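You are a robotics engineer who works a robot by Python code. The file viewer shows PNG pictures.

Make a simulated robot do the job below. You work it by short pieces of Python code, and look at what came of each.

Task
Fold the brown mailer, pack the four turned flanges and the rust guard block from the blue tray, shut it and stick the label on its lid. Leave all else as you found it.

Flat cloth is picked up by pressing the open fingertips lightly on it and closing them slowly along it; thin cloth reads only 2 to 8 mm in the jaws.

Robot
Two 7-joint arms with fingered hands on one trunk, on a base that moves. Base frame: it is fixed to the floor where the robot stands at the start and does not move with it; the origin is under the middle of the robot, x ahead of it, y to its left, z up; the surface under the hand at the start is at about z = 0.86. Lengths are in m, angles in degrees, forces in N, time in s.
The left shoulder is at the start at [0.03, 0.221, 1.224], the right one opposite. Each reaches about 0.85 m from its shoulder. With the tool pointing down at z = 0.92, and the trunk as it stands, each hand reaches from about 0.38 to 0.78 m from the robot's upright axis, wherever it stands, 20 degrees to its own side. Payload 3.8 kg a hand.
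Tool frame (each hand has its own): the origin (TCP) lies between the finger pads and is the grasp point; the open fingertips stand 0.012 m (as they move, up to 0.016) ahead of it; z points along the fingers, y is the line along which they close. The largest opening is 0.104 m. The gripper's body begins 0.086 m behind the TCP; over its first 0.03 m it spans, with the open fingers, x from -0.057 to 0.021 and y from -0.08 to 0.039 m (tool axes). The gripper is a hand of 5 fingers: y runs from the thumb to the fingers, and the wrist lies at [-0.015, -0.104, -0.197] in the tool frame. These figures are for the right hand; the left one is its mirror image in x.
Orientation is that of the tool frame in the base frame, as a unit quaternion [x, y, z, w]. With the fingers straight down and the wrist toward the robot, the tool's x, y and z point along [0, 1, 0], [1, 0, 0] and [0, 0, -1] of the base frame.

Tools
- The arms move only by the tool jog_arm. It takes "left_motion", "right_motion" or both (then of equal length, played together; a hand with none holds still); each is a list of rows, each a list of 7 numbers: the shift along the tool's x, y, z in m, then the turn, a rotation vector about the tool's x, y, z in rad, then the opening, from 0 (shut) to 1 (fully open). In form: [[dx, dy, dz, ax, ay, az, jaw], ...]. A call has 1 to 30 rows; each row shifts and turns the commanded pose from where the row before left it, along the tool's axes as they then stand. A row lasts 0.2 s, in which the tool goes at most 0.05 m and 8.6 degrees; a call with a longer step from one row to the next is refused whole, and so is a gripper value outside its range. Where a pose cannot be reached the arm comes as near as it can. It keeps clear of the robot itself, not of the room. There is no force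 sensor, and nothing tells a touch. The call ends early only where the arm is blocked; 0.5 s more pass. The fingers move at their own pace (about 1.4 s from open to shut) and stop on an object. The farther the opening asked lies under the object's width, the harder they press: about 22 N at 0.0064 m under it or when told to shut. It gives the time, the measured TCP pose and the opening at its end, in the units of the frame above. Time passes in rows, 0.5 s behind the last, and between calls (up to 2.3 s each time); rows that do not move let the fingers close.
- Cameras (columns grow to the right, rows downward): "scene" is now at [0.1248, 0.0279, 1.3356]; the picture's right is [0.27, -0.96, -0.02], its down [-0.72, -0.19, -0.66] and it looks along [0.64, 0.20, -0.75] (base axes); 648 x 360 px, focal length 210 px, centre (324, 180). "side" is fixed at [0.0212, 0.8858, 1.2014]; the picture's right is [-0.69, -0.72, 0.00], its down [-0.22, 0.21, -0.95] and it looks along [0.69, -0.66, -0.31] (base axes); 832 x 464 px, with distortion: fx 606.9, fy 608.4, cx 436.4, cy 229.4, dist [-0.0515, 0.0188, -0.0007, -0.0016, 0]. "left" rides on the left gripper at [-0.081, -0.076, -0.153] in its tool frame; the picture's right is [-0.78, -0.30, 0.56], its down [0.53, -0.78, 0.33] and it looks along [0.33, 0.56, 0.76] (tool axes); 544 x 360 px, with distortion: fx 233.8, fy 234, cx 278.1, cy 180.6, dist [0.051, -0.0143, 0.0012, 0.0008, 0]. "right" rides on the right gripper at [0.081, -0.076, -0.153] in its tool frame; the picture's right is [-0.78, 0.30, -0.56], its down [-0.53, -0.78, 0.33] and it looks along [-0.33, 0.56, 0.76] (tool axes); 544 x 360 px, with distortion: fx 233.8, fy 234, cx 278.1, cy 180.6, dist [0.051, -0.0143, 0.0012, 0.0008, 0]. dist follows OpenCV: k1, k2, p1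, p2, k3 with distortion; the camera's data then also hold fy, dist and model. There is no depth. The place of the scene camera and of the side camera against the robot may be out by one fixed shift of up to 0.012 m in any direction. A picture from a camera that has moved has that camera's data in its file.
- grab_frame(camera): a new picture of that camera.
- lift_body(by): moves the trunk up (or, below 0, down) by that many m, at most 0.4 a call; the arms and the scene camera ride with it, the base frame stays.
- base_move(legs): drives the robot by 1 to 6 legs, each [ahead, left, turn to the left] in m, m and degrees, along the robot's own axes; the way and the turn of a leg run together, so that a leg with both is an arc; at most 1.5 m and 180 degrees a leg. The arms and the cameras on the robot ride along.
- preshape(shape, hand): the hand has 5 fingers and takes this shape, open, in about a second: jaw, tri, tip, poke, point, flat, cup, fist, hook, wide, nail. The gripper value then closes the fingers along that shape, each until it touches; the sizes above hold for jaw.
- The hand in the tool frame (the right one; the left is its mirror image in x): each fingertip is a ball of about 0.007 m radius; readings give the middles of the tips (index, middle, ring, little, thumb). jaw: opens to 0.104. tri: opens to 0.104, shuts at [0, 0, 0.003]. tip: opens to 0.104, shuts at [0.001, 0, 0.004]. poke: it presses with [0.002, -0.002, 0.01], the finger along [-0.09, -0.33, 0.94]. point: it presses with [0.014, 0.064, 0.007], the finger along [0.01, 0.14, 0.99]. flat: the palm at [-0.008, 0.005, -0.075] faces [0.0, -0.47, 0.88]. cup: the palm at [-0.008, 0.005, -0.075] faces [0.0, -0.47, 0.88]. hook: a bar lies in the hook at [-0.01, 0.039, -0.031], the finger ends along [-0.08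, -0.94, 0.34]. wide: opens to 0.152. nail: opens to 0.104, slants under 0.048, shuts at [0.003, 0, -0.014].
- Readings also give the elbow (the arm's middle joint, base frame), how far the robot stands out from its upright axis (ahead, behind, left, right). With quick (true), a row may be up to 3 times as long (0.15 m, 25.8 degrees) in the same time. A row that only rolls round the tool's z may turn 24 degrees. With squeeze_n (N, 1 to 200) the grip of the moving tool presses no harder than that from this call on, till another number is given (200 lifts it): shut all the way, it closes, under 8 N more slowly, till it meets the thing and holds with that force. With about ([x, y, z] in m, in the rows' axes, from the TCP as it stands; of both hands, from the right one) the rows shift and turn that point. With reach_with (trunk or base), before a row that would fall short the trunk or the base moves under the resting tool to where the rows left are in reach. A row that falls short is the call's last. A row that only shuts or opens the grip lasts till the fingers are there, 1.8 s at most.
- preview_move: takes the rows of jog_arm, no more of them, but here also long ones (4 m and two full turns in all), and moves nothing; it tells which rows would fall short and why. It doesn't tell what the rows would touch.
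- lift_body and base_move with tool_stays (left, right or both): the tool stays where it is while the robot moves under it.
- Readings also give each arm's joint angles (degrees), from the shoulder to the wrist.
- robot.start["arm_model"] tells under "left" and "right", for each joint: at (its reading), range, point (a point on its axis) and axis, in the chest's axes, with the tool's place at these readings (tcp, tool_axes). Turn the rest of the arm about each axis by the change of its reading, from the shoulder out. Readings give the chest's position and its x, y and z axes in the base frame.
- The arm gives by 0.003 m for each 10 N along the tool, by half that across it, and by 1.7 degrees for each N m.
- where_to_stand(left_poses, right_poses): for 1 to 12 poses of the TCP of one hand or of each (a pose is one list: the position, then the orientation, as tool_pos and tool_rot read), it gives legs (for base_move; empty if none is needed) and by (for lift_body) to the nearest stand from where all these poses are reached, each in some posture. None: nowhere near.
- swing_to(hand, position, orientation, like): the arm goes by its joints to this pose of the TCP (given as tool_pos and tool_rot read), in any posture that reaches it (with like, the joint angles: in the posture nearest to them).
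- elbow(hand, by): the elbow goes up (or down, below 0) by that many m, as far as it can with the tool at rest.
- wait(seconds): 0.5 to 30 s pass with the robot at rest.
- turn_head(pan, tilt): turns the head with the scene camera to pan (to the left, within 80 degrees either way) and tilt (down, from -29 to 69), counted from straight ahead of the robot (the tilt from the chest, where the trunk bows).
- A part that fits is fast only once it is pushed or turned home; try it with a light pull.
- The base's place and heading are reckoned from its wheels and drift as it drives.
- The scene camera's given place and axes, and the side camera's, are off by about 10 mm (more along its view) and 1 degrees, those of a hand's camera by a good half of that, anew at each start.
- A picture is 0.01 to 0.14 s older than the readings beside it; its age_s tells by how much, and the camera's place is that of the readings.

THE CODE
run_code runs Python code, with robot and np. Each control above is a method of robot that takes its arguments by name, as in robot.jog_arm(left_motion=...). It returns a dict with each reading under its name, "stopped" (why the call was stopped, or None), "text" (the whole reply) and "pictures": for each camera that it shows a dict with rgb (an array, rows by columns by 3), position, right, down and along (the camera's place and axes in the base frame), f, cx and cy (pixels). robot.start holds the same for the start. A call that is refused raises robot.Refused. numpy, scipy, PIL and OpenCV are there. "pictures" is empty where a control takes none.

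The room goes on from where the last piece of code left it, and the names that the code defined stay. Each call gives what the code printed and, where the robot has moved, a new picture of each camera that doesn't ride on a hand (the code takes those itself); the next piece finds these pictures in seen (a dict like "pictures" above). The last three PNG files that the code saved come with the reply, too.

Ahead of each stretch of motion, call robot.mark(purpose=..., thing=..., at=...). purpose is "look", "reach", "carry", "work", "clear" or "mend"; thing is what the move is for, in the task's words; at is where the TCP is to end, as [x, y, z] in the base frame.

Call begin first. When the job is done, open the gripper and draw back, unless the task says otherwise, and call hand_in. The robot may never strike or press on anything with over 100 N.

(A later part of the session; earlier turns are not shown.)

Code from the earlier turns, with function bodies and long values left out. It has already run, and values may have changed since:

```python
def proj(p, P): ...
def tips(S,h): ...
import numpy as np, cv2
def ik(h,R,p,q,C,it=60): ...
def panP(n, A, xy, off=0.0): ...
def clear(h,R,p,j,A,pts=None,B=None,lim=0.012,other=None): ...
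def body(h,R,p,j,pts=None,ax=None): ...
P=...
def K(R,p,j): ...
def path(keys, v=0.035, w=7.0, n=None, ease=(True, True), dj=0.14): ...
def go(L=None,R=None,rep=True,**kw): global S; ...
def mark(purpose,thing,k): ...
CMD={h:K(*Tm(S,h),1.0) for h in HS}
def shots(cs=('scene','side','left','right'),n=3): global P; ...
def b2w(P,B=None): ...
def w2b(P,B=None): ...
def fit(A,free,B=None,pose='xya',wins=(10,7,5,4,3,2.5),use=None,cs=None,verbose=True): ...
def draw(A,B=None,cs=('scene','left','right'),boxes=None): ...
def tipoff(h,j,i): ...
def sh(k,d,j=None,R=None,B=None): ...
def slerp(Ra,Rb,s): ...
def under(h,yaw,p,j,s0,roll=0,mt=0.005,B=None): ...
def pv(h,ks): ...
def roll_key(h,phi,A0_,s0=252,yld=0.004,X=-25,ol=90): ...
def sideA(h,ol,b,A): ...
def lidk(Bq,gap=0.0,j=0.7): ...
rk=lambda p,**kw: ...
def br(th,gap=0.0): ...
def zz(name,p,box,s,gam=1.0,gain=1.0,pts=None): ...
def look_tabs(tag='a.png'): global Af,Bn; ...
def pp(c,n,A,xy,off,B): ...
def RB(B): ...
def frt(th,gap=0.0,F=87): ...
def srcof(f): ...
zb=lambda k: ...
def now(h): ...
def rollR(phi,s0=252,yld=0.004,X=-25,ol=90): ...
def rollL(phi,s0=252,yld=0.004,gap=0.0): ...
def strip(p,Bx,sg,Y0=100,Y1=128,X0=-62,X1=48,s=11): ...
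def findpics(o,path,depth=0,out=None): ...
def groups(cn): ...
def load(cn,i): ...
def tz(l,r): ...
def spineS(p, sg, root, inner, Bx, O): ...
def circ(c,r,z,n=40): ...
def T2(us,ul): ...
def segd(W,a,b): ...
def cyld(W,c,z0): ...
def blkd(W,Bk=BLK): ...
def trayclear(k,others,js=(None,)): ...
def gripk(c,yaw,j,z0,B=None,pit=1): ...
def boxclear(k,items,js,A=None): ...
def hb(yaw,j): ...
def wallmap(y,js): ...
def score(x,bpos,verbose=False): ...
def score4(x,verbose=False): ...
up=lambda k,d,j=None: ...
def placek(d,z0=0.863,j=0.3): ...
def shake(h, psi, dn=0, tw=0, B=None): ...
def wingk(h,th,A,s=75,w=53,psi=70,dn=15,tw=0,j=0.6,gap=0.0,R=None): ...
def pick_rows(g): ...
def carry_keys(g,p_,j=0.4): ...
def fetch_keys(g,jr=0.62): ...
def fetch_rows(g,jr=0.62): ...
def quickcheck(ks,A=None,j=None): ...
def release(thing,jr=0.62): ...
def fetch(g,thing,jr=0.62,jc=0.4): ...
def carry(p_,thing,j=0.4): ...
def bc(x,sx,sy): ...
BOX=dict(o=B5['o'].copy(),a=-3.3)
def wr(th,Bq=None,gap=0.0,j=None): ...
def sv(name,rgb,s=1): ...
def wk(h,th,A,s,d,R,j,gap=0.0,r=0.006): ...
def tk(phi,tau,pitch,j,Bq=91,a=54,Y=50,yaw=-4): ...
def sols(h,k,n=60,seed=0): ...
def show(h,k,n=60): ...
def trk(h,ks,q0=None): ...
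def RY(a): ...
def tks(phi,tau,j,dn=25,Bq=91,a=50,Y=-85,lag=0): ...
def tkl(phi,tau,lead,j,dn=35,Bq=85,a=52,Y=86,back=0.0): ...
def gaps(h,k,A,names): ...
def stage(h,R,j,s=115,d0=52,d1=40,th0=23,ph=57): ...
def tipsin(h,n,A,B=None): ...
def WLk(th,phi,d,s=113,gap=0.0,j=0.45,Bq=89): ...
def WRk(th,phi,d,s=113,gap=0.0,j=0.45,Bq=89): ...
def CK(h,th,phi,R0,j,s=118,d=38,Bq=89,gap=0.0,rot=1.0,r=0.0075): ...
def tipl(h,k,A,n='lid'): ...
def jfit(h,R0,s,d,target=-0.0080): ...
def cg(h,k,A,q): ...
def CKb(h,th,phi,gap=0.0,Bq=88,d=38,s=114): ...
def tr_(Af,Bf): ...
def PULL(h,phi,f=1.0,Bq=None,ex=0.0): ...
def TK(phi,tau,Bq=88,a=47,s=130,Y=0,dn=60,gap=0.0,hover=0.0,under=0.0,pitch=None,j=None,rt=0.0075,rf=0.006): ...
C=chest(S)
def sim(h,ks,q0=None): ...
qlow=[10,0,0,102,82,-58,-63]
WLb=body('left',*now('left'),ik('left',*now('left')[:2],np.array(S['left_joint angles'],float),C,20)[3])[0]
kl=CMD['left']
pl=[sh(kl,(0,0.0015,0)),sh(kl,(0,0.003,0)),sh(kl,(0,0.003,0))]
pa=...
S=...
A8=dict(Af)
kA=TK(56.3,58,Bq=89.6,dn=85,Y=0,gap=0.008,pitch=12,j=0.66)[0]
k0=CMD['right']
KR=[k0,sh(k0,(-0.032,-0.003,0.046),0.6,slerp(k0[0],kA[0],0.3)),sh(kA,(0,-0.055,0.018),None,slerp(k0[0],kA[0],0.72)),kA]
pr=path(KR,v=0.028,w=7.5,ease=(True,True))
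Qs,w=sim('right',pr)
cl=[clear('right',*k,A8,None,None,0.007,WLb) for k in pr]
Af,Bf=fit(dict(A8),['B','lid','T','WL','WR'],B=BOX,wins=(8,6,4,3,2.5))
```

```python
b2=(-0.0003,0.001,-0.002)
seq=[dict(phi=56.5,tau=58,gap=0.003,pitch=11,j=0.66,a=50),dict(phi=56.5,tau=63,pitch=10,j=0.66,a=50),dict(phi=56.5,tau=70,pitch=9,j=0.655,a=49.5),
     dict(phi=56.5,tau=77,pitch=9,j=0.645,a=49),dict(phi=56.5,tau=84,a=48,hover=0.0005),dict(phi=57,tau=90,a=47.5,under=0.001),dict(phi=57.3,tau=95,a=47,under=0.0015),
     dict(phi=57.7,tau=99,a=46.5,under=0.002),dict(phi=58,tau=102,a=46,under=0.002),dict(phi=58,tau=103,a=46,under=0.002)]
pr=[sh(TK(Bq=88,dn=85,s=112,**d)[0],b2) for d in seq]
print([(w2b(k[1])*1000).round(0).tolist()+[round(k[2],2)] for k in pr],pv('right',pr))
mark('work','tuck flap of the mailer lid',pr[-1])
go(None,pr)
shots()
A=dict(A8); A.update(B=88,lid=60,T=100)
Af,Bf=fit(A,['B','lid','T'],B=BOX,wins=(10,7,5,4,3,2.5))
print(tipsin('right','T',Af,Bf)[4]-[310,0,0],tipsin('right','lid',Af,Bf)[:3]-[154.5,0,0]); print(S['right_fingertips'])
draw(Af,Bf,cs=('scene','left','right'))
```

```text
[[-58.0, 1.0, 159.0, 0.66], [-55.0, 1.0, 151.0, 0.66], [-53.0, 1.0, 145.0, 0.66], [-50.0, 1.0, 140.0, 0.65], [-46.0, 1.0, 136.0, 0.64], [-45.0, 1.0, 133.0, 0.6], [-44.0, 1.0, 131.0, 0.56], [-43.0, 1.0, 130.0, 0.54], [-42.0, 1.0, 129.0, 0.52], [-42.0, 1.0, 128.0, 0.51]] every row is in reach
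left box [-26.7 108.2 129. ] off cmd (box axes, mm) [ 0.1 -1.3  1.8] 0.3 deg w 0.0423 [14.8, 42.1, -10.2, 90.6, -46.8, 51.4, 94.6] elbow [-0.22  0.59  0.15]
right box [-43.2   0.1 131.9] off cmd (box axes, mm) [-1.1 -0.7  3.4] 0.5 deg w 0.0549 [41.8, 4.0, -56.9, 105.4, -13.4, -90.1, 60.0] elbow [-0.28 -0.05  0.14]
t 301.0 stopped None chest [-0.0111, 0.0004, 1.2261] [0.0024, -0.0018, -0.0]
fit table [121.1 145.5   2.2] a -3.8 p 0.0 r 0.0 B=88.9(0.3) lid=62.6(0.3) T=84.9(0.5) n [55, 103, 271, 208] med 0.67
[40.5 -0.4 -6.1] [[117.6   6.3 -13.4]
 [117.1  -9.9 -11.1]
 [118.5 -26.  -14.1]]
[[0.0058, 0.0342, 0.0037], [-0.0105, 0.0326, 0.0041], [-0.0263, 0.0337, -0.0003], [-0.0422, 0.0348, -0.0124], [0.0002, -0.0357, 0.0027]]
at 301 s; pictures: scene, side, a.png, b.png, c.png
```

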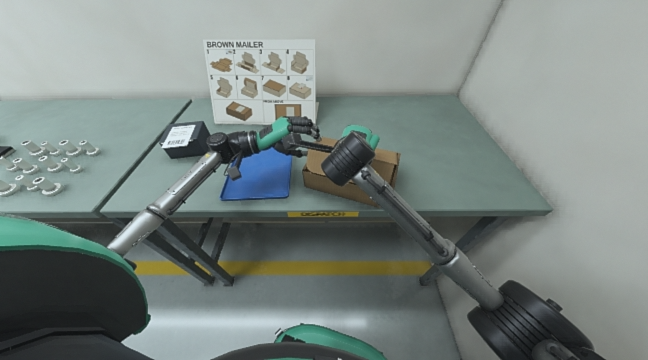

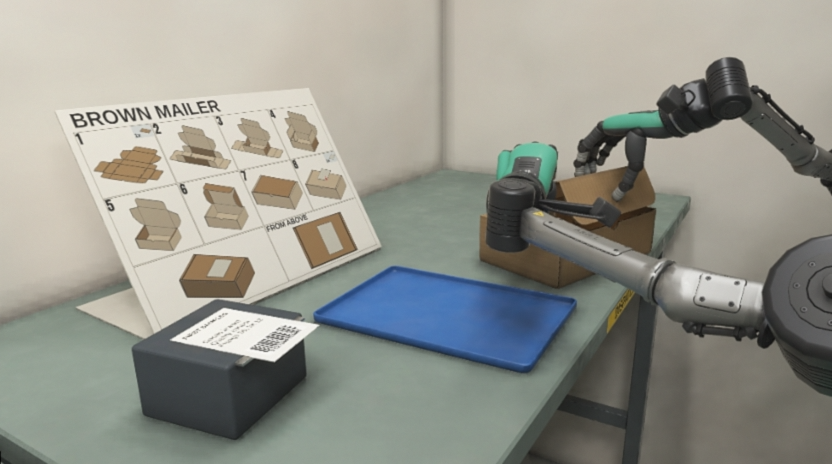

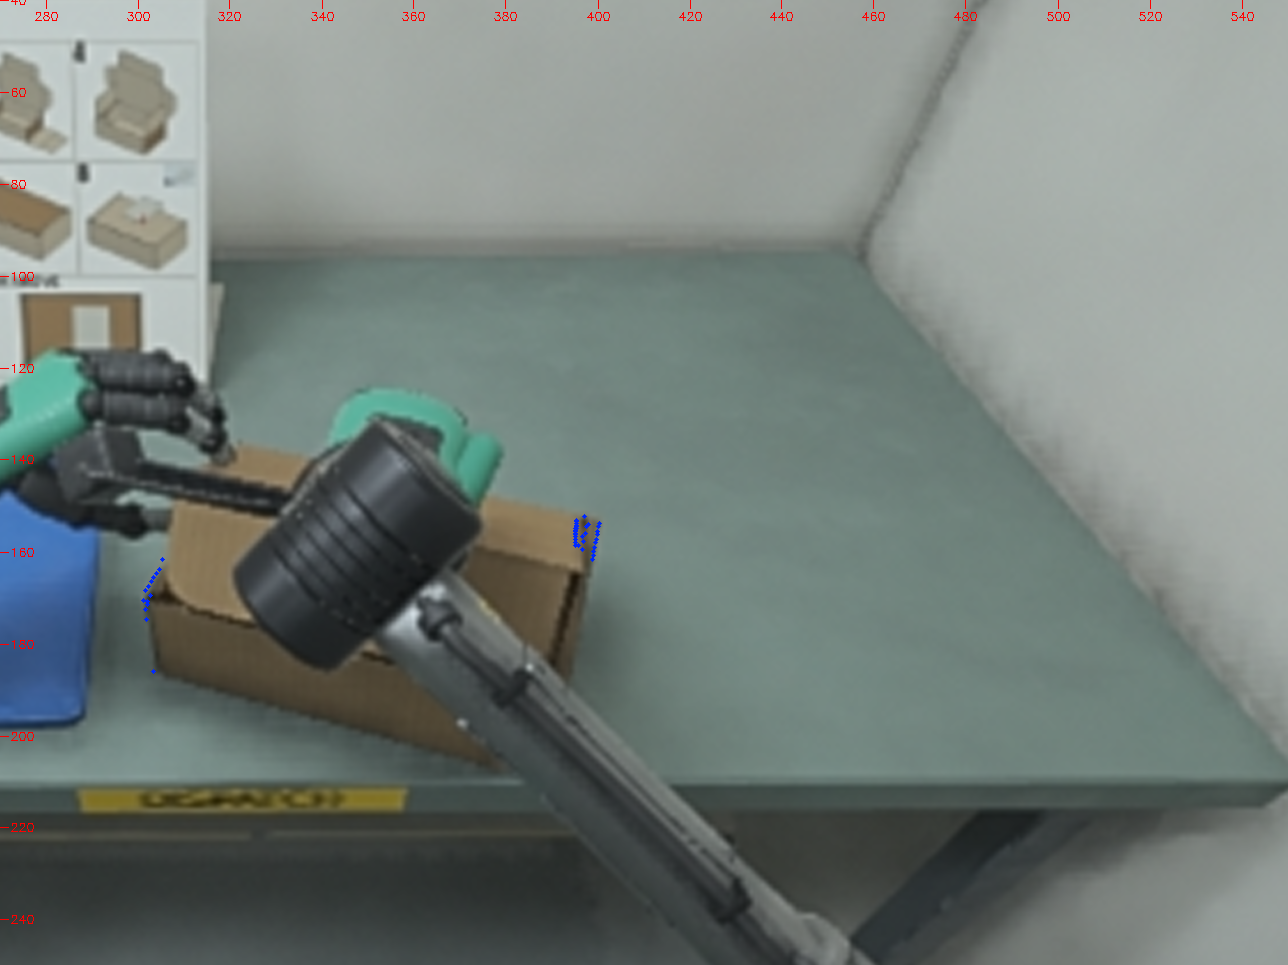

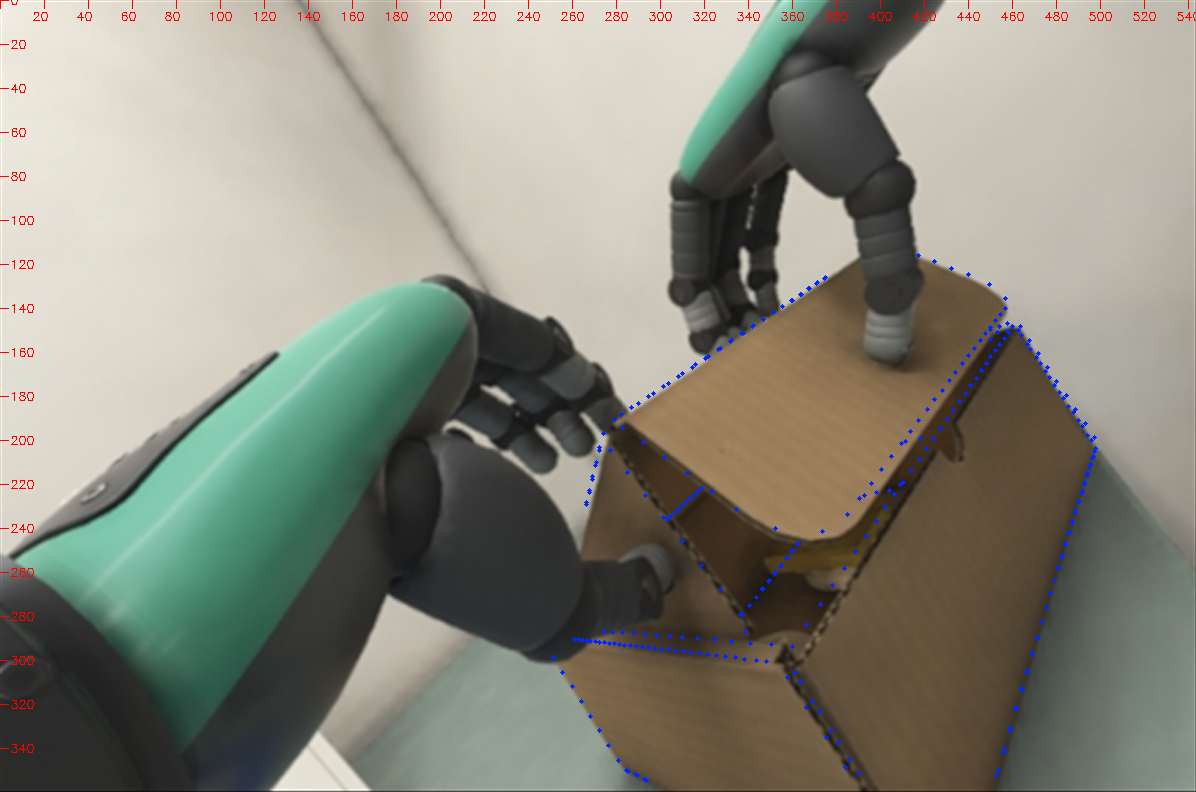

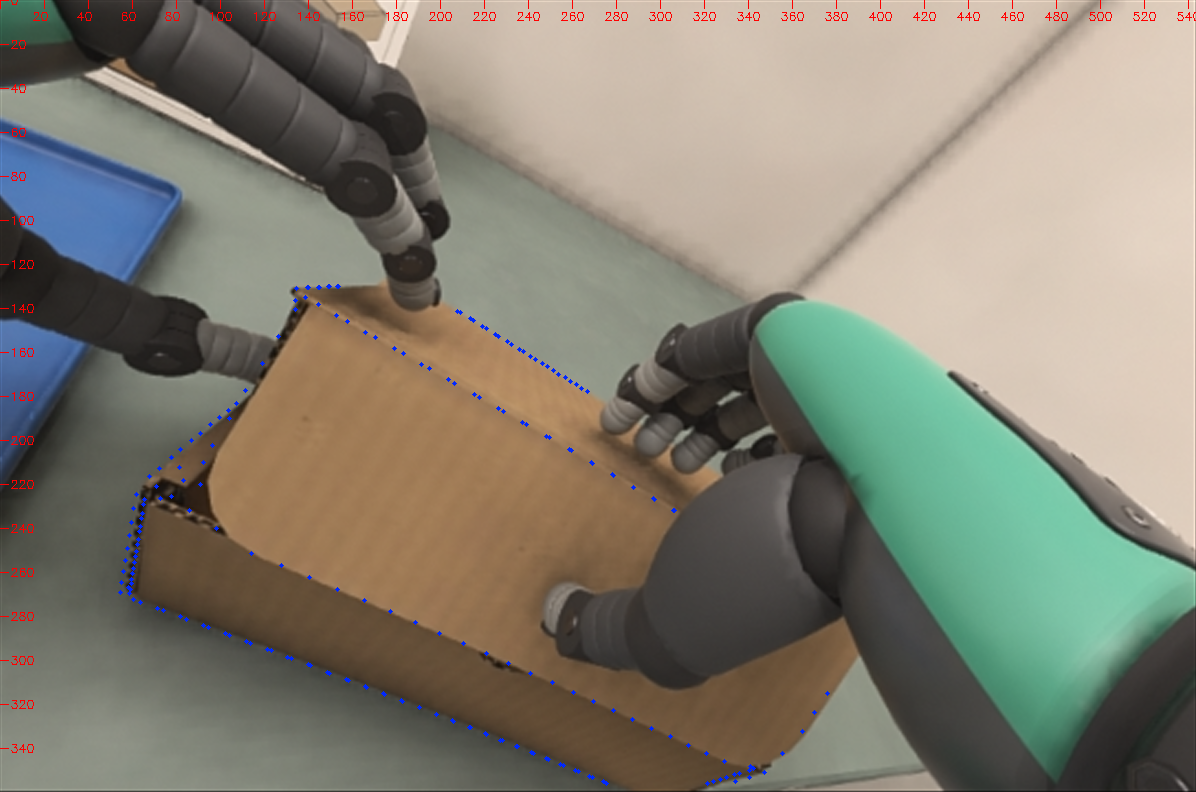

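```python
for T0,l0,B0 in ((90,63,88),(93,64,86),(88,65,87)):
    A=dict(Af); A.update(B=B0,lid=l0,T=T0)
    A1,B1=fit(A,['B','lid','T','F'],B=Bf,wins=(5,4,3,2.5))
    print('  tip',(panP('T',A1,(378,0),-0.0022)*1000).round(1),'F top inner',(panP('F',A1,(-155,50))*1000).round(1),tipsin('right','T',A1,B1)[4]-[310,0,0],tipsin('right','lid',A1,B1)[1]-[154.5,0,0])
A=dict(Af); A.update(B=88,lid=63,T=90)
Af,Bf=fit(A,['B','lid','T','F'],B=Bf,wins=(5,4,3,2.5))
draw(Af,Bf,cs=('left',))
zz('b.png',P['left'],(260,110,510,320),4.5,gam=0.8)
zz('c.png',P['side'],(540,130,680,270),7,gam=0.8)
```

```text
fit table [121.2 145.3   2.2] a -3.5 p 0.0 r 0.0 B=89.0(0.3) lid=62.4(0.4) T=84.6(0.5) F=86.9(0.2) n [56, 102, 272, 208] med 0.66
  tip [-95.6   0.   93.1] F top inner [-83.6  50.   74.3] [40.8  0.2 -5.8] [117.3  -9.7 -10.8]
fit table [121.3 145.4   2.2] a -3.6 p 0.0 r 0.0 B=89.0(0.3) lid=62.4(0.4) T=98.2(1.2) F=85.7(0.2) n [59, 93, 252, 216] med 0.65
  tip [-81.4   0.   85.4] F top inner [-85.1  50.   74.2] [ 38.8  -0.1 -15.4] [117.4  -9.8 -10.7]
fit table [121.3 145.4   2.2] a -3.6 p 0.0 r 0.0 B=89.0(0.3) lid=62.4(0.3) T=84.7(0.5) F=86.9(0.2) n [55, 102, 276, 208] med 0.64
  tip [-95.6   0.   92.9] F top inner [-83.6  50.   74.3] [40.7  0.  -5.9] [117.2  -9.8 -10.9]
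fit table [121.2 145.3   2.2] a -3.5 p 0.0 r 0.0 B=89.0(0.3) lid=62.4(0.4) T=84.6(0.5) F=86.9(0.2) n [56, 102, 272, 208] med 0.66
Traceback (most recent call last):
  File "code238", line 8, in <module>
    zz('b.png',P['left'],(260,110,510,320),4.5,gam=0.8)
    ~~^^^^^^^^^^^^^^^^^^^^^^^^^^^^^^^^^^^^^^^^^^^^^^^^^
  File "code107", line 5, in zz
    im=Image.fromarray((a*255).astype(np.uint8)).resize(((x1-x0)*s,(y1-y0)*s),Image.BICUBIC)
TypeError: 'float' object cannot be interpreted as an integer
at 301 s; pictures: a.png
```

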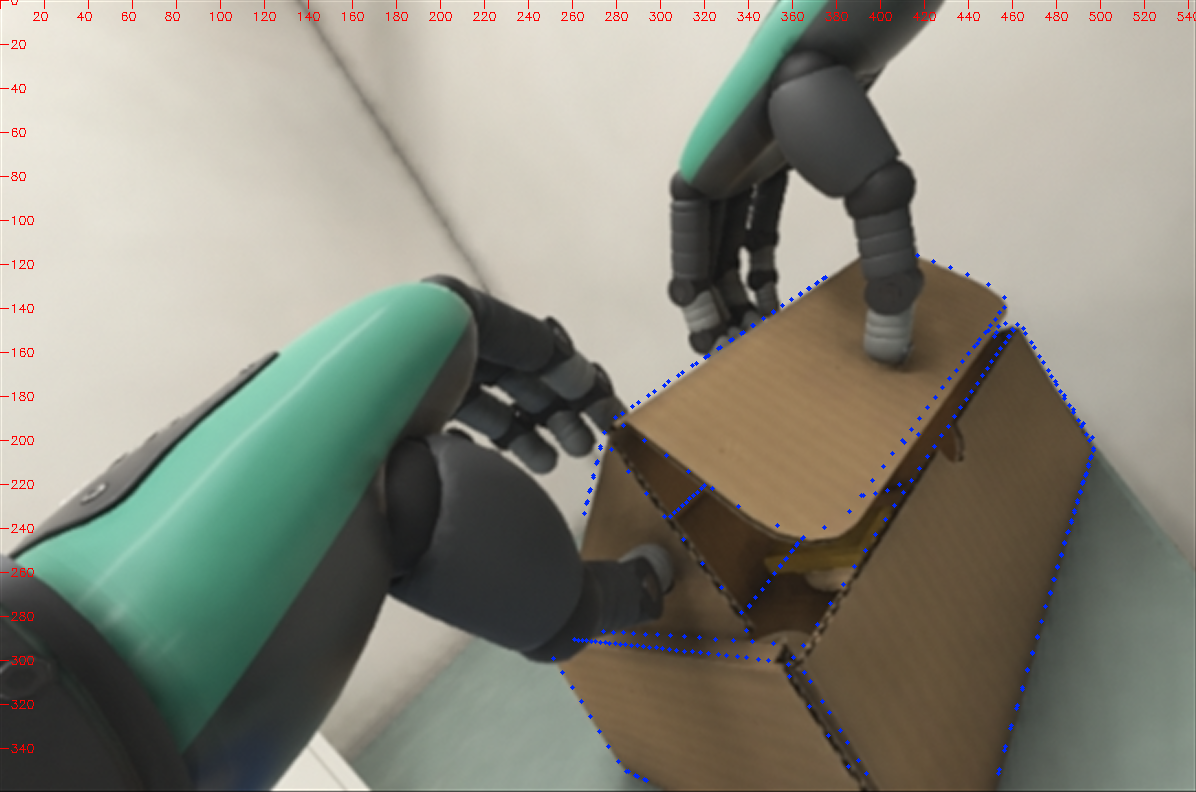

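```python
A=dict(Af); A.update(B=88.5,lid=62.8,T=90.5,F=87)
A9,B9=fit(A,['B','lid','T','F'],B=Bf,wins=(2.5,2.5,2))
for A1 in (A,A9): print('  tip',(panP('T',A1,(378,0),-0.0022)*1000).round(1),'F top inner',(panP('F',A1,(-155,50))*1000).round(1),tipsin('right','T',A1,B9)[4]-[310,0,0],tipsin('right','lid',A1,B9)[1]-[154.5,0,0])
draw(A,B9,cs=('left','right'))
zz('c.png',P['left'],(260,110,510,320),4,gam=0.8)
```

```text
fit table [121.3 145.3   2.2] a -3.6 p 0.0 r 0.0 B=89.1(0.3) lid=62.4(0.3) T=85.0(0.5) F=85.8(0.2) n [58, 101, 266, 230] med 0.59
  tip [-89.    0.   89.7] F top inner [-83.5  50.   74.3] [ 40.8   0.1 -10.6] [117.9  -9.7 -10.2]
  tip [-95.2   0.   92.8] F top inner [-85.   50.   74.2] [40.8  0.1 -6.1] [117.3  -9.7 -10.8]
at 301 s; pictures: a.png, b.png, c.png
```

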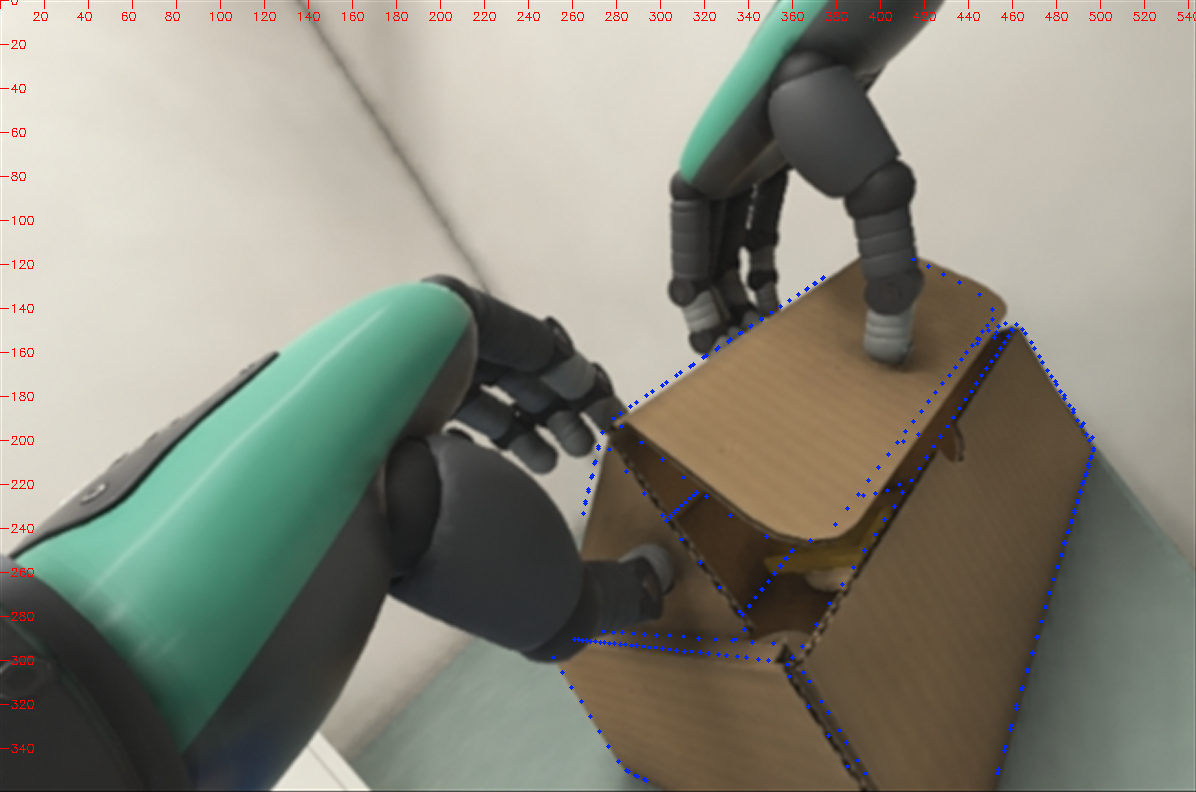

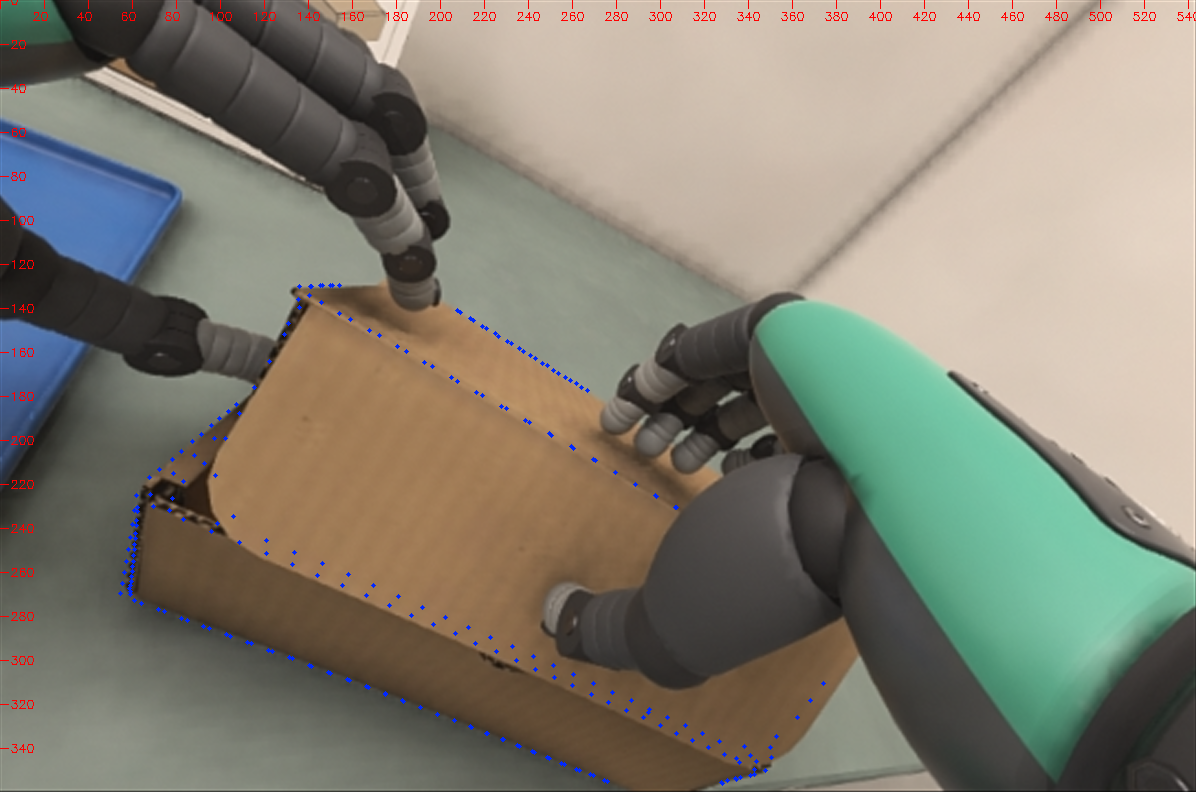

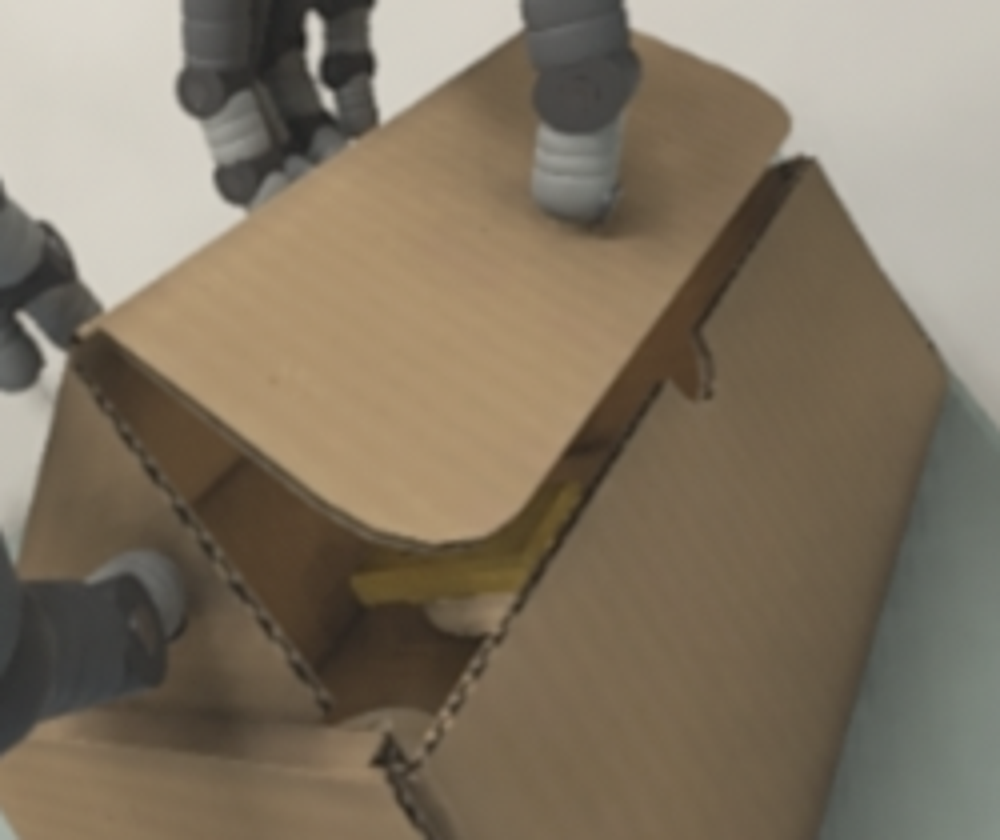

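```python
BOX['o']=np.array(B9['o']); BOX['a']=float(B9['a']); A8=dict(A9); A8.update(T=88,F=87)
kchk=TK(61.5,88,Bq=89,a=40.8,s=117.4,dn=85,rt=0.0062,rf=0.0085)
print((w2b(kchk[0][1])*1000).round(1),kchk[0][2],kchk[2],(w2b(now('right')[1])*1000).round(1),(w2b(CMD['right'][1])*1000).round(1),CMD['right'][2])
b3=(0.001,0.0005,-0.0025)
seq=[dict(phi=61.3,tau=88,a=40.8,rf=0.007,under=0.002),dict(phi=61,tau=89,a=40.5,rf=0.0052,under=0.003),dict(phi=60.7,tau=92,a=40.3,rf=0.0045,under=0.004),dict(phi=60.5,tau=96,a=40,rf=0.0045,under=0.005),
     dict(phi=60.3,tau=100,a=39.6,rf=0.0045,under=0.0055),dict(phi=60.3,tau=103,a=39.3,rf=0.0045,under=0.0055),dict(phi=60.3,tau=103,a=39.3,rf=0.0045,under=0.0055)]
rs=[TK(Bq=89,dn=85,s=117.4,rt=0.0062,**d) for d in seq]
pr=[sh(r[0],b3) for r in rs]
for k,r in zip(pr,rs): print((w2b(k[1])*1000).round(1),round(k[2],3),round(r[2],1),(w2b(np.array([k[1]+k[0]@tipoff('right',k[2],i) for i in (4,1)]))*1000).round(1)[:,[0,2]].tolist())
k=CMD['right']; print('cmd now',(w2b(np.array([k[1]+k[0]@tipoff('right',k[2],i) for i in (4,1)]))*1000).round(1)[:,[0,2]].tolist(),'real',(w2b(np.array(tips(S,'right')))*1000).round(1)[[4,1]][:,[0,2]].tolist())
```

```text
[-51.   -0.2 130.7] 0.5376766018697329 18.685168055387496 [-50.    0.  131.9] [-48.9   0.8 128.5] 0.5147231973634042
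[-50.1   0.3 128. ] 0.508 17.6 [[-81.7, 115.5], [-16.8, 133.6]]
[-49.9   0.3 127.9] 0.48 16.6 [[-80.3, 116.3], [-17.9, 132.4]]
[-48.9   0.3 127.6] 0.452 17.4 [[-77.9, 116.1], [-18.3, 132.2]]
[-47.6   0.3 127.4] 0.425 19.1 [[-74.8, 115.4], [-18.5, 132.3]]
[-46.2   0.3 127.2] 0.401 20.7 [[-72.0, 114.9], [-18.5, 132.6]]
[-45.3   0.3 126.9] 0.386 22.1 [[-70.1, 114.2], [-18.4, 132.6]]
[-45.3   0.3 126.9] 0.386 22.1 [[-70.1, 114.2], [-18.4, 132.6]]
cmd now [[-80.1, 114.2], [-15.5, 135.9]] real [[-82.6, 117.0], [-17.6, 138.5]]
at 301 s; pictures: none, as the robot has not moved
```

```python
mark('work','tuck flap of the mailer lid',pr[-1])
go(None,pr[1:])
shots()
A=dict(A8); A.update(B=88,lid=63,T=99)
Af,Bf=fit(A,['B','lid','T'],B=BOX,wins=(6,5,4,3,2.5))
print(tipsin('right','T',Af,Bf)[4]-[310,0,0],tipsin('right','lid',Af,Bf)[:3]-[154.5,0,0]); print(S['right_fingertips'],S['right_grip_width'])
print((w2b(np.array(tips(S,'right')),Bf)*1000).round(1)[[4,1]],(panP('T',Af,(378,0),-0.0022)*1000).round(1))
draw(Af,Bf,cs=('left','right'))
zz('c.png',P['left'],(260,110,510,320),4,gam=0.8)
```

```text
left box [-34.6 107.9 128.6] off cmd (box axes, mm) [-0.2 -1.6  1.4] 0.1 deg w 0.0402 [14.8, 42.2, -10.2, 90.7, -46.8, 51.4, 94.6] elbow [-0.22  0.59  0.15]
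right box [-47.1  -1.1 128.3] off cmd (box axes, mm) [-1.8 -1.4  1.4] 0.3 deg w 0.0476 [41.2, 4.2, -57.4, 105.1, -15.2, -88.8, 61.0] elbow [-0.28 -0.05  0.14]
t 302.4 stopped None chest [-0.0115, 0.0004, 1.226] [0.0024, -0.0018, -0.0]
fit table [122.6 145.1   2.2] a -3.5 p 0.0 r 0.0 B=89.9(0.2) lid=61.4(0.3) T=93.3(0.4) n [88, 100, 286, 236] med 0.51
[41.2 -0.1 -5.1] [[117.3   5.1  -7.6]
 [114.4 -11.8  -8.6]
 [117.3 -28.5  -9.7]]
[[0.006, 0.029, 0.004], [-0.0109, 0.0316, 0.0042], [-0.0273, 0.0306, -0.0001], [-0.0419, 0.0292, -0.0121], [0.0008, -0.0332, 0.0034]] 0.0476
[[-78.   -0.1 112.9]
 [-17.2 -11.8 135.3]] [-87.9   0.   87.9]
at 302 s; pictures: scene, side, a.png, b.png, c.png
```

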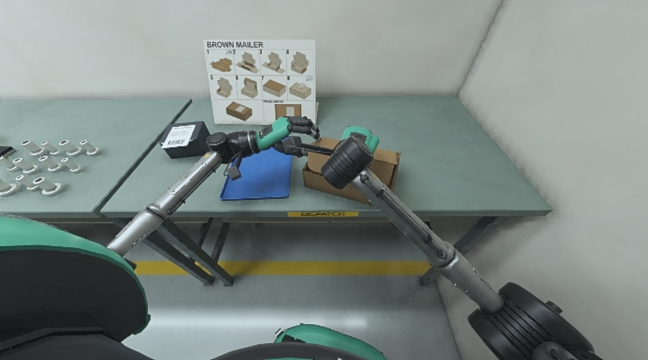

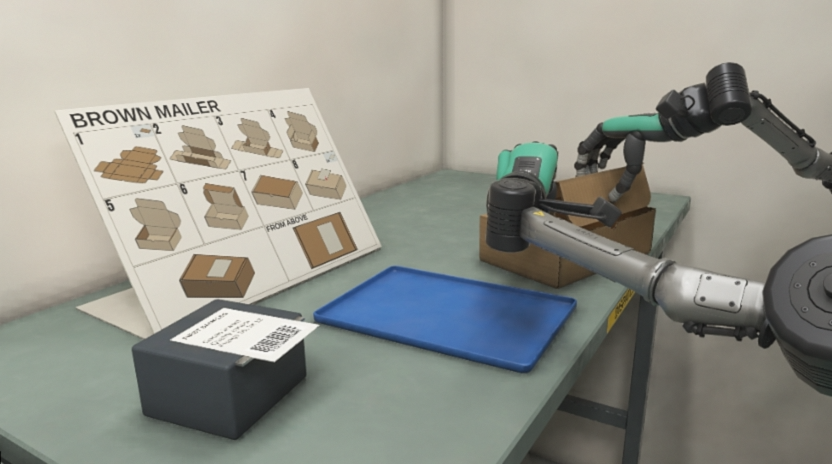

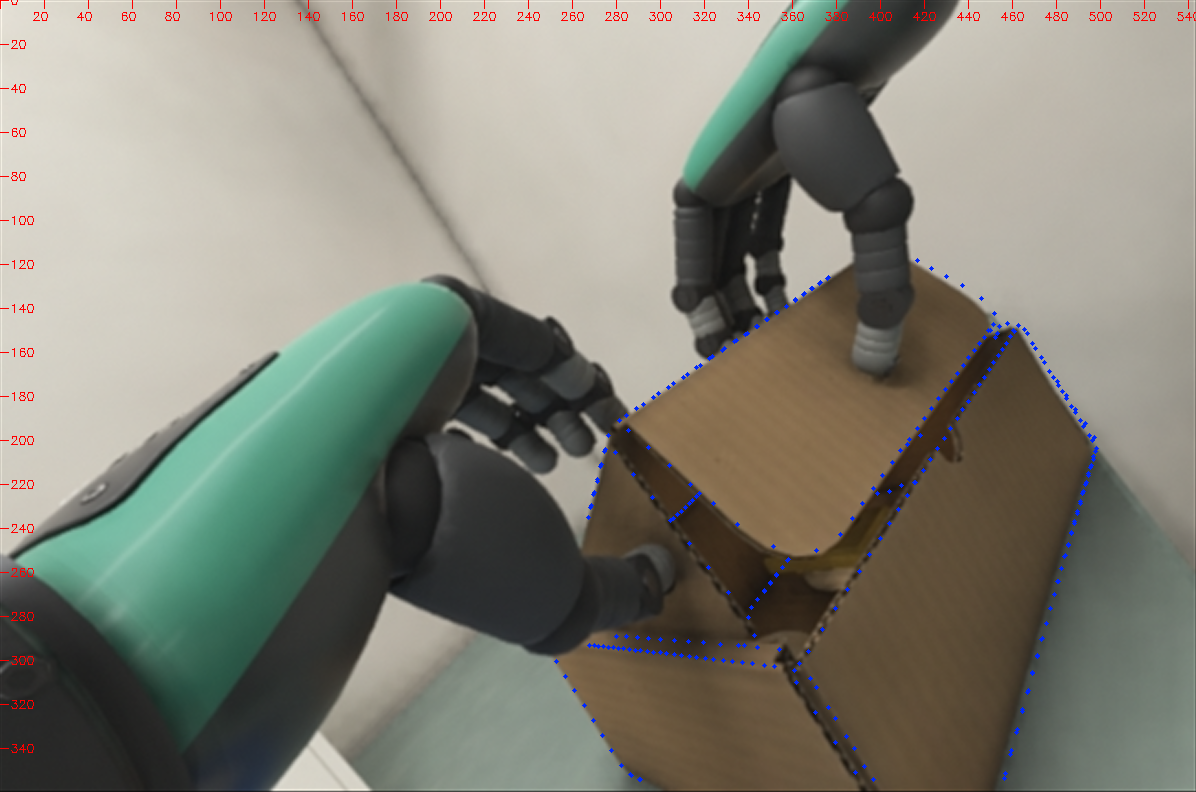

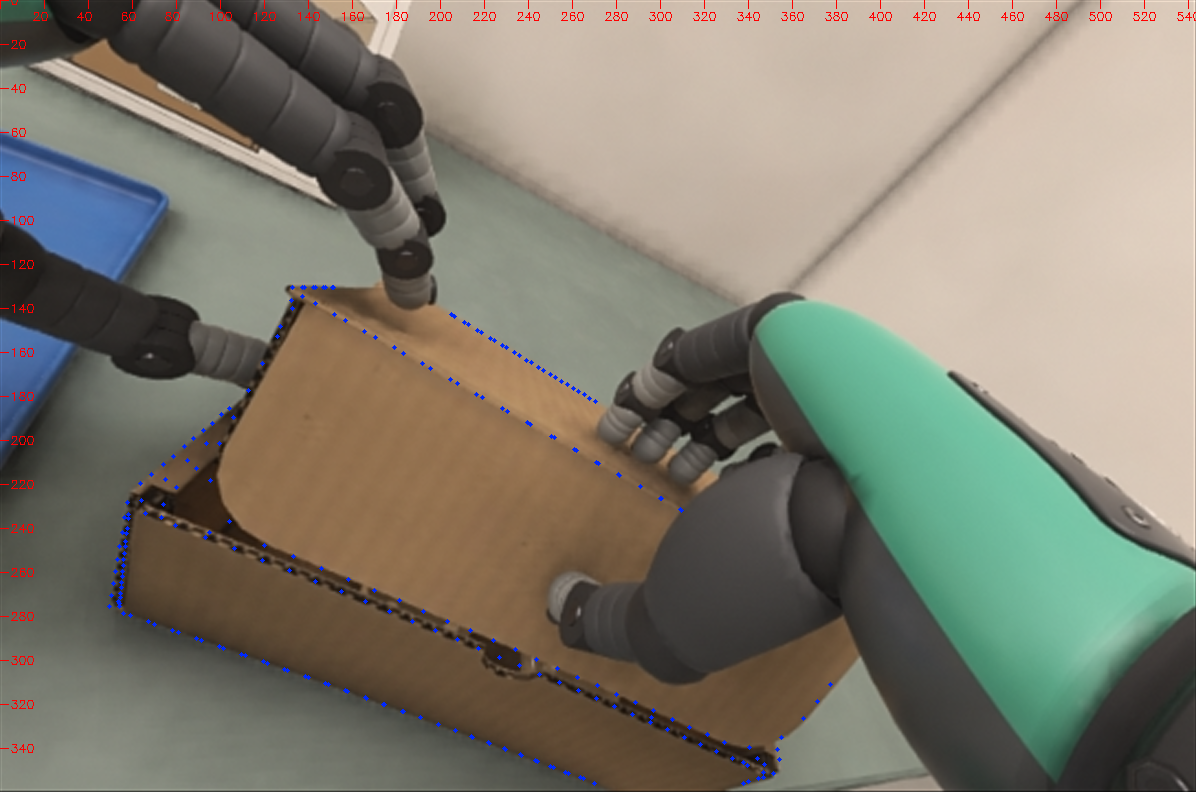

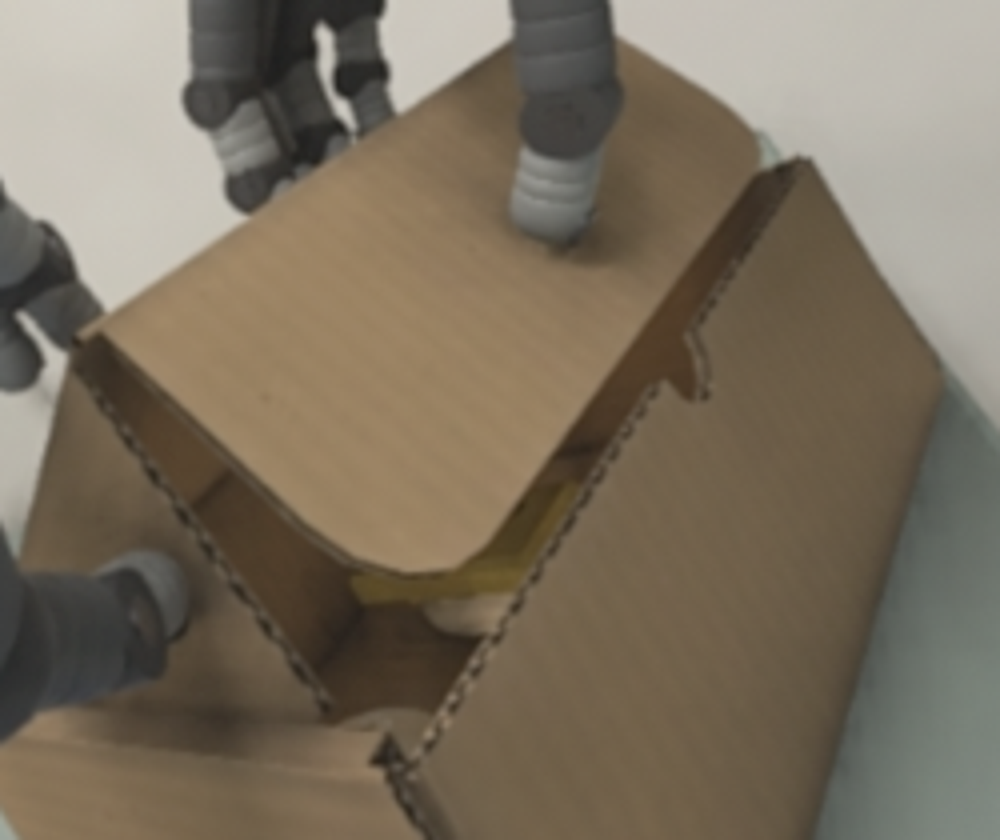

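```python
from scipy.ndimage import map_coordinates
def angstrip(c,B,xz0=(-84,78),Y=(-90,90),half=16,n=161,m=181):
    p=P[c]; cb=w2b(np.array(p['position']),B)*1000; c2=cb[[0,2]]; d=np.array(xz0)-c2; r=np.linalg.norm(d); d/=r; nn=np.array([-d[1],d[0]])
    t=np.linspace(-half,half,n); Ys=np.linspace(*Y,m)
    Q=np.array(xz0)+t[:,None]*nn
    Pb=np.stack([np.repeat(Q[:,0],m),np.tile(Ys,n),np.repeat(Q[:,1],m)],1)/1000
    uv=np.asarray(proj(p,b2w(Pb,B)))[:,:2]
    im=np.stack([map_coordinates(np.asarray(p['rgb'],float)[...,i],[uv[:,1],uv[:,0]],order=3,mode='nearest') for i in range(3)],-1).reshape(n,m,3)
    return im,t,c2,nn,Ys
ims=[];INFO={}
for c in ('left','right','scene'):
    im,t,c2,nn,Ys=angstrip(c,Bf); INFO[c]=(im,t,c2,nn,Ys); ims.append(im)
    g=im[:,(Ys>25)&(Ys<75)].mean((1,2)); print(c,c2.round(0),nn.round(2)); print('  ',' '.join('%g:%.0f'%(t[i],g[i]) for i in range(0,161,4)))
sv('a.png',np.clip((np.concatenate(ims,0)/255)**0.7*255,0,255),2.5)
```

```text
left [-188.  153.] [0.59 0.81]
   -16:76 -15.2:76 -14.4:76 -13.6:76 -12.8:76 -12:76 -11.2:76 -10.4:76 -9.6:76 -8.8:76 -8:76 -7.2:77 -6.4:77 -5.6:78 -4.8:78 -4:80 -3.2:72 -2.4:50 -1.6:58 -0.8:49 0:41 0.8:40 1.6:36 2.4:37 3.2:37 4:37 4.8:37 5.6:68 6.4:105 7.2:109 8:108 8.8:108 9.6:107 10.4:107 11.2:107 12:107 12.8:107 13.6:107 14.4:106 15.2:106 16:107
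right [-173.  247.] [0.89 0.46]
   -16:74 -15.2:75 -14.4:75 -13.6:76 -12.8:76 -12:77 -11.2:77 -10.4:77 -9.6:78 -8.8:78 -8:78 -7.2:78 -6.4:78 -5.6:78 -4.8:79 -4:80 -3.2:81 -2.4:83 -1.6:58 -0.8:42 0:62 0.8:70 1.6:56 2.4:62 3.2:108 4:110 4.8:110 5.6:110 6.4:109 7.2:109 8:110 8.8:110 9.6:109 10.4:109 11.2:110 12:110 12.8:110 13.6:110 14.4:110 15.2:110 16:110
scene [-442.  487.] [0.75 0.66]
   -16:63 -15.2:62 -14.4:61 -13.6:60 -12.8:60 -12:59 -11.2:59 -10.4:58 -9.6:58 -8.8:57 -8:57 -7.2:57 -6.4:58 -5.6:58 -4.8:58 -4:58 -3.2:56 -2.4:54 -1.6:53 -0.8:53 0:53 0.8:53 1.6:54 2.4:56 3.2:59 4:62 4.8:66 5.6:69 6.4:70 7.2:71 8:70 8.8:70 9.6:70 10.4:69 11.2:69 12:70 12.8:70 13.6:70 14.4:70 15.2:70 16:70
at 302 s; pictures: a.png
```

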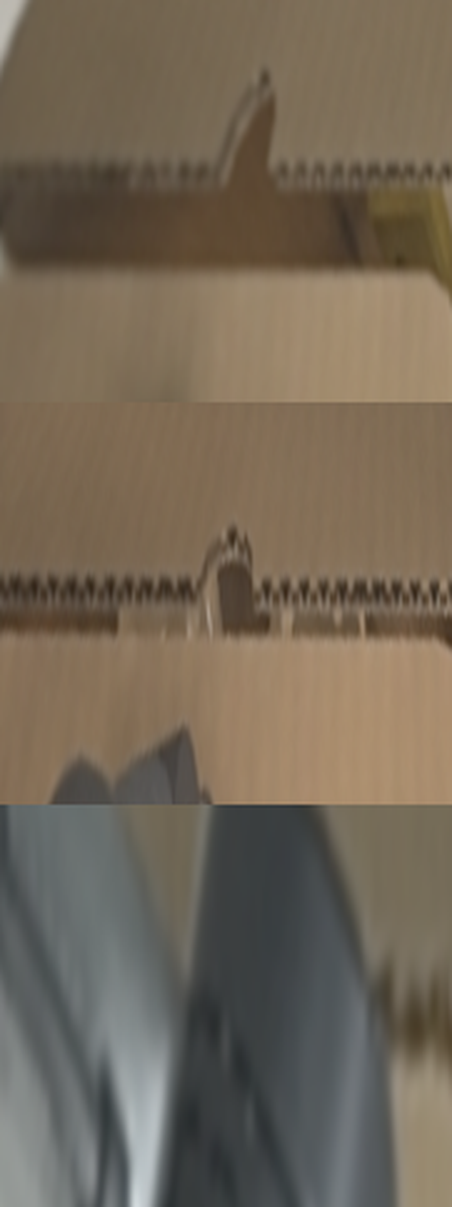

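```python
def gapm(B,show=True):
    o={}
    ims=[]
    for c in ('left','right'):
        im,t,c2,nn,Ys=angstrip(c,B); ims.append(im); g=im[:,(Ys>25)&(Ys<75)].mean((1,2)); o[c]=(t,g,nn)
        print(c,nn.round(2),' '.join('%g:%.0f'%(round(t[i],1),g[i]) for i in range(50,150,3)))
    sv('a.png',np.clip((np.concatenate(ims,1)/255)**0.7*255,0,255),3)
seq=[dict(phi=60.3,tau=t,a=a,rf=0.0045,under=0.0058) for t,a in ((105.5,39.1),(108.5,38.9),(111,38.7),(111,38.7))]
rs=[TK(Bq=89,dn=85,s=117.4,rt=0.0062,**d) for d in seq]
pr=[sh(r[0],b3) for r in rs]
print([(round(k[2],3),round(r[2],1)) for k,r in zip(pr,rs)])
mark('work','tuck flap of the mailer lid',pr[-1])
go(None,pr)
shots()
A=dict(Af); A.update(T=101)
Af,Bf=fit(A,['B','lid','T'],B=Bf,wins=(6,5,4,3,2.5))
print(tipsin('right','T',Af,Bf)[4]-[310,0,0],tipsin('right','lid',Af,Bf)[:3]-[154.5,0,0]); print(S['right_fingertips'],S['right_grip_width'])
print((w2b(np.array(tips(S,'right')),Bf)*1000).round(1)[[4,1]])
gapm(Bf)
zz('b.png',P['right'],(40,110,400,360),3,gam=0.8)
zz('c.png',P['left'],(260,110,510,320),4,gam=0.8)
```

```text
[(0.371, np.float64(23.2)), (0.356, np.float64(24.6)), (0.344, np.float64(25.7)), (0.344, np.float64(25.7))]
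left box [-34.5 107.6 128.5] off cmd (box axes, mm) [-0.1 -1.9  1.3] 0.1 deg w 0.0428 [14.8, 42.1, -10.2, 90.6, -46.8, 51.4, 94.6] elbow [-0.22  0.59  0.15]
right box [-45.1  -1.2 128.2] off cmd (box axes, mm) [-2.2 -1.5  2.2] 0.6 deg w 0.0473 [40.7, 5.4, -59.1, 105.5, -18.6, -86.8, 62.6] elbow [-0.29 -0.05  0.14]
t 303.3 stopped None chest [-0.0114, 0.0004, 1.226] [0.0024, -0.0018, -0.0]
fit table [123.7 144.7   2.2] a -3.4 p 0.0 r 0.0 B=91.2(0.3) lid=59.9(0.3) T=98.9(0.4) n [133, 102, 273, 227] med 0.50
[40.7 -0.6 -4.4] [[116.4   5.   -9.3]
 [113.5 -11.8 -10.4]
 [116.4 -28.5 -11.3]]
[[0.006, 0.029, 0.004], [-0.0109, 0.0316, 0.0042], [-0.0273, 0.0306, -0.0001], [-0.0419, 0.0292, -0.0121], [0.0005, -0.0318, 0.0029]] 0.0473
[[-75.2  -0.6 112.1]
 [-16.8 -11.8 137. ]]
left [0.58 0.81] -6:81 -5.4:82 -4.8:83 -4.2:84 -3.6:80 -3:75 -2.4:89 -1.8:82 -1.2:52 -0.6:42 0:43 0.6:39 1.2:37 1.8:37 2.4:38 3:38 3.6:38 4.2:37 4.8:37 5.4:37 6:37 6.6:38 7.2:59 7.8:91 8.4:105 9:106 9.6:105 10.2:105 10.8:105 11.4:105 12:105 12.6:104 13.2:105 13.8:105
right [0.86 0.51] -6:84 -5.4:84 -4.8:85 -4.2:87 -3.6:88 -3:76 -2.4:70 -1.8:106 -1.2:111 -0.6:71 0:68 0.6:69 1.2:69 1.8:68 2.4:68 3:69 3.6:70 4.2:70 4.8:70 5.4:71 6:77 6.6:102 7.2:111 7.8:110 8.4:110 9:109 9.6:109 10.2:109 10.8:109 11.4:109 12:109 12.6:109 13.2:109 13.8:109
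at 303 s; pictures: scene, side, a.png, b.png, c.png
```

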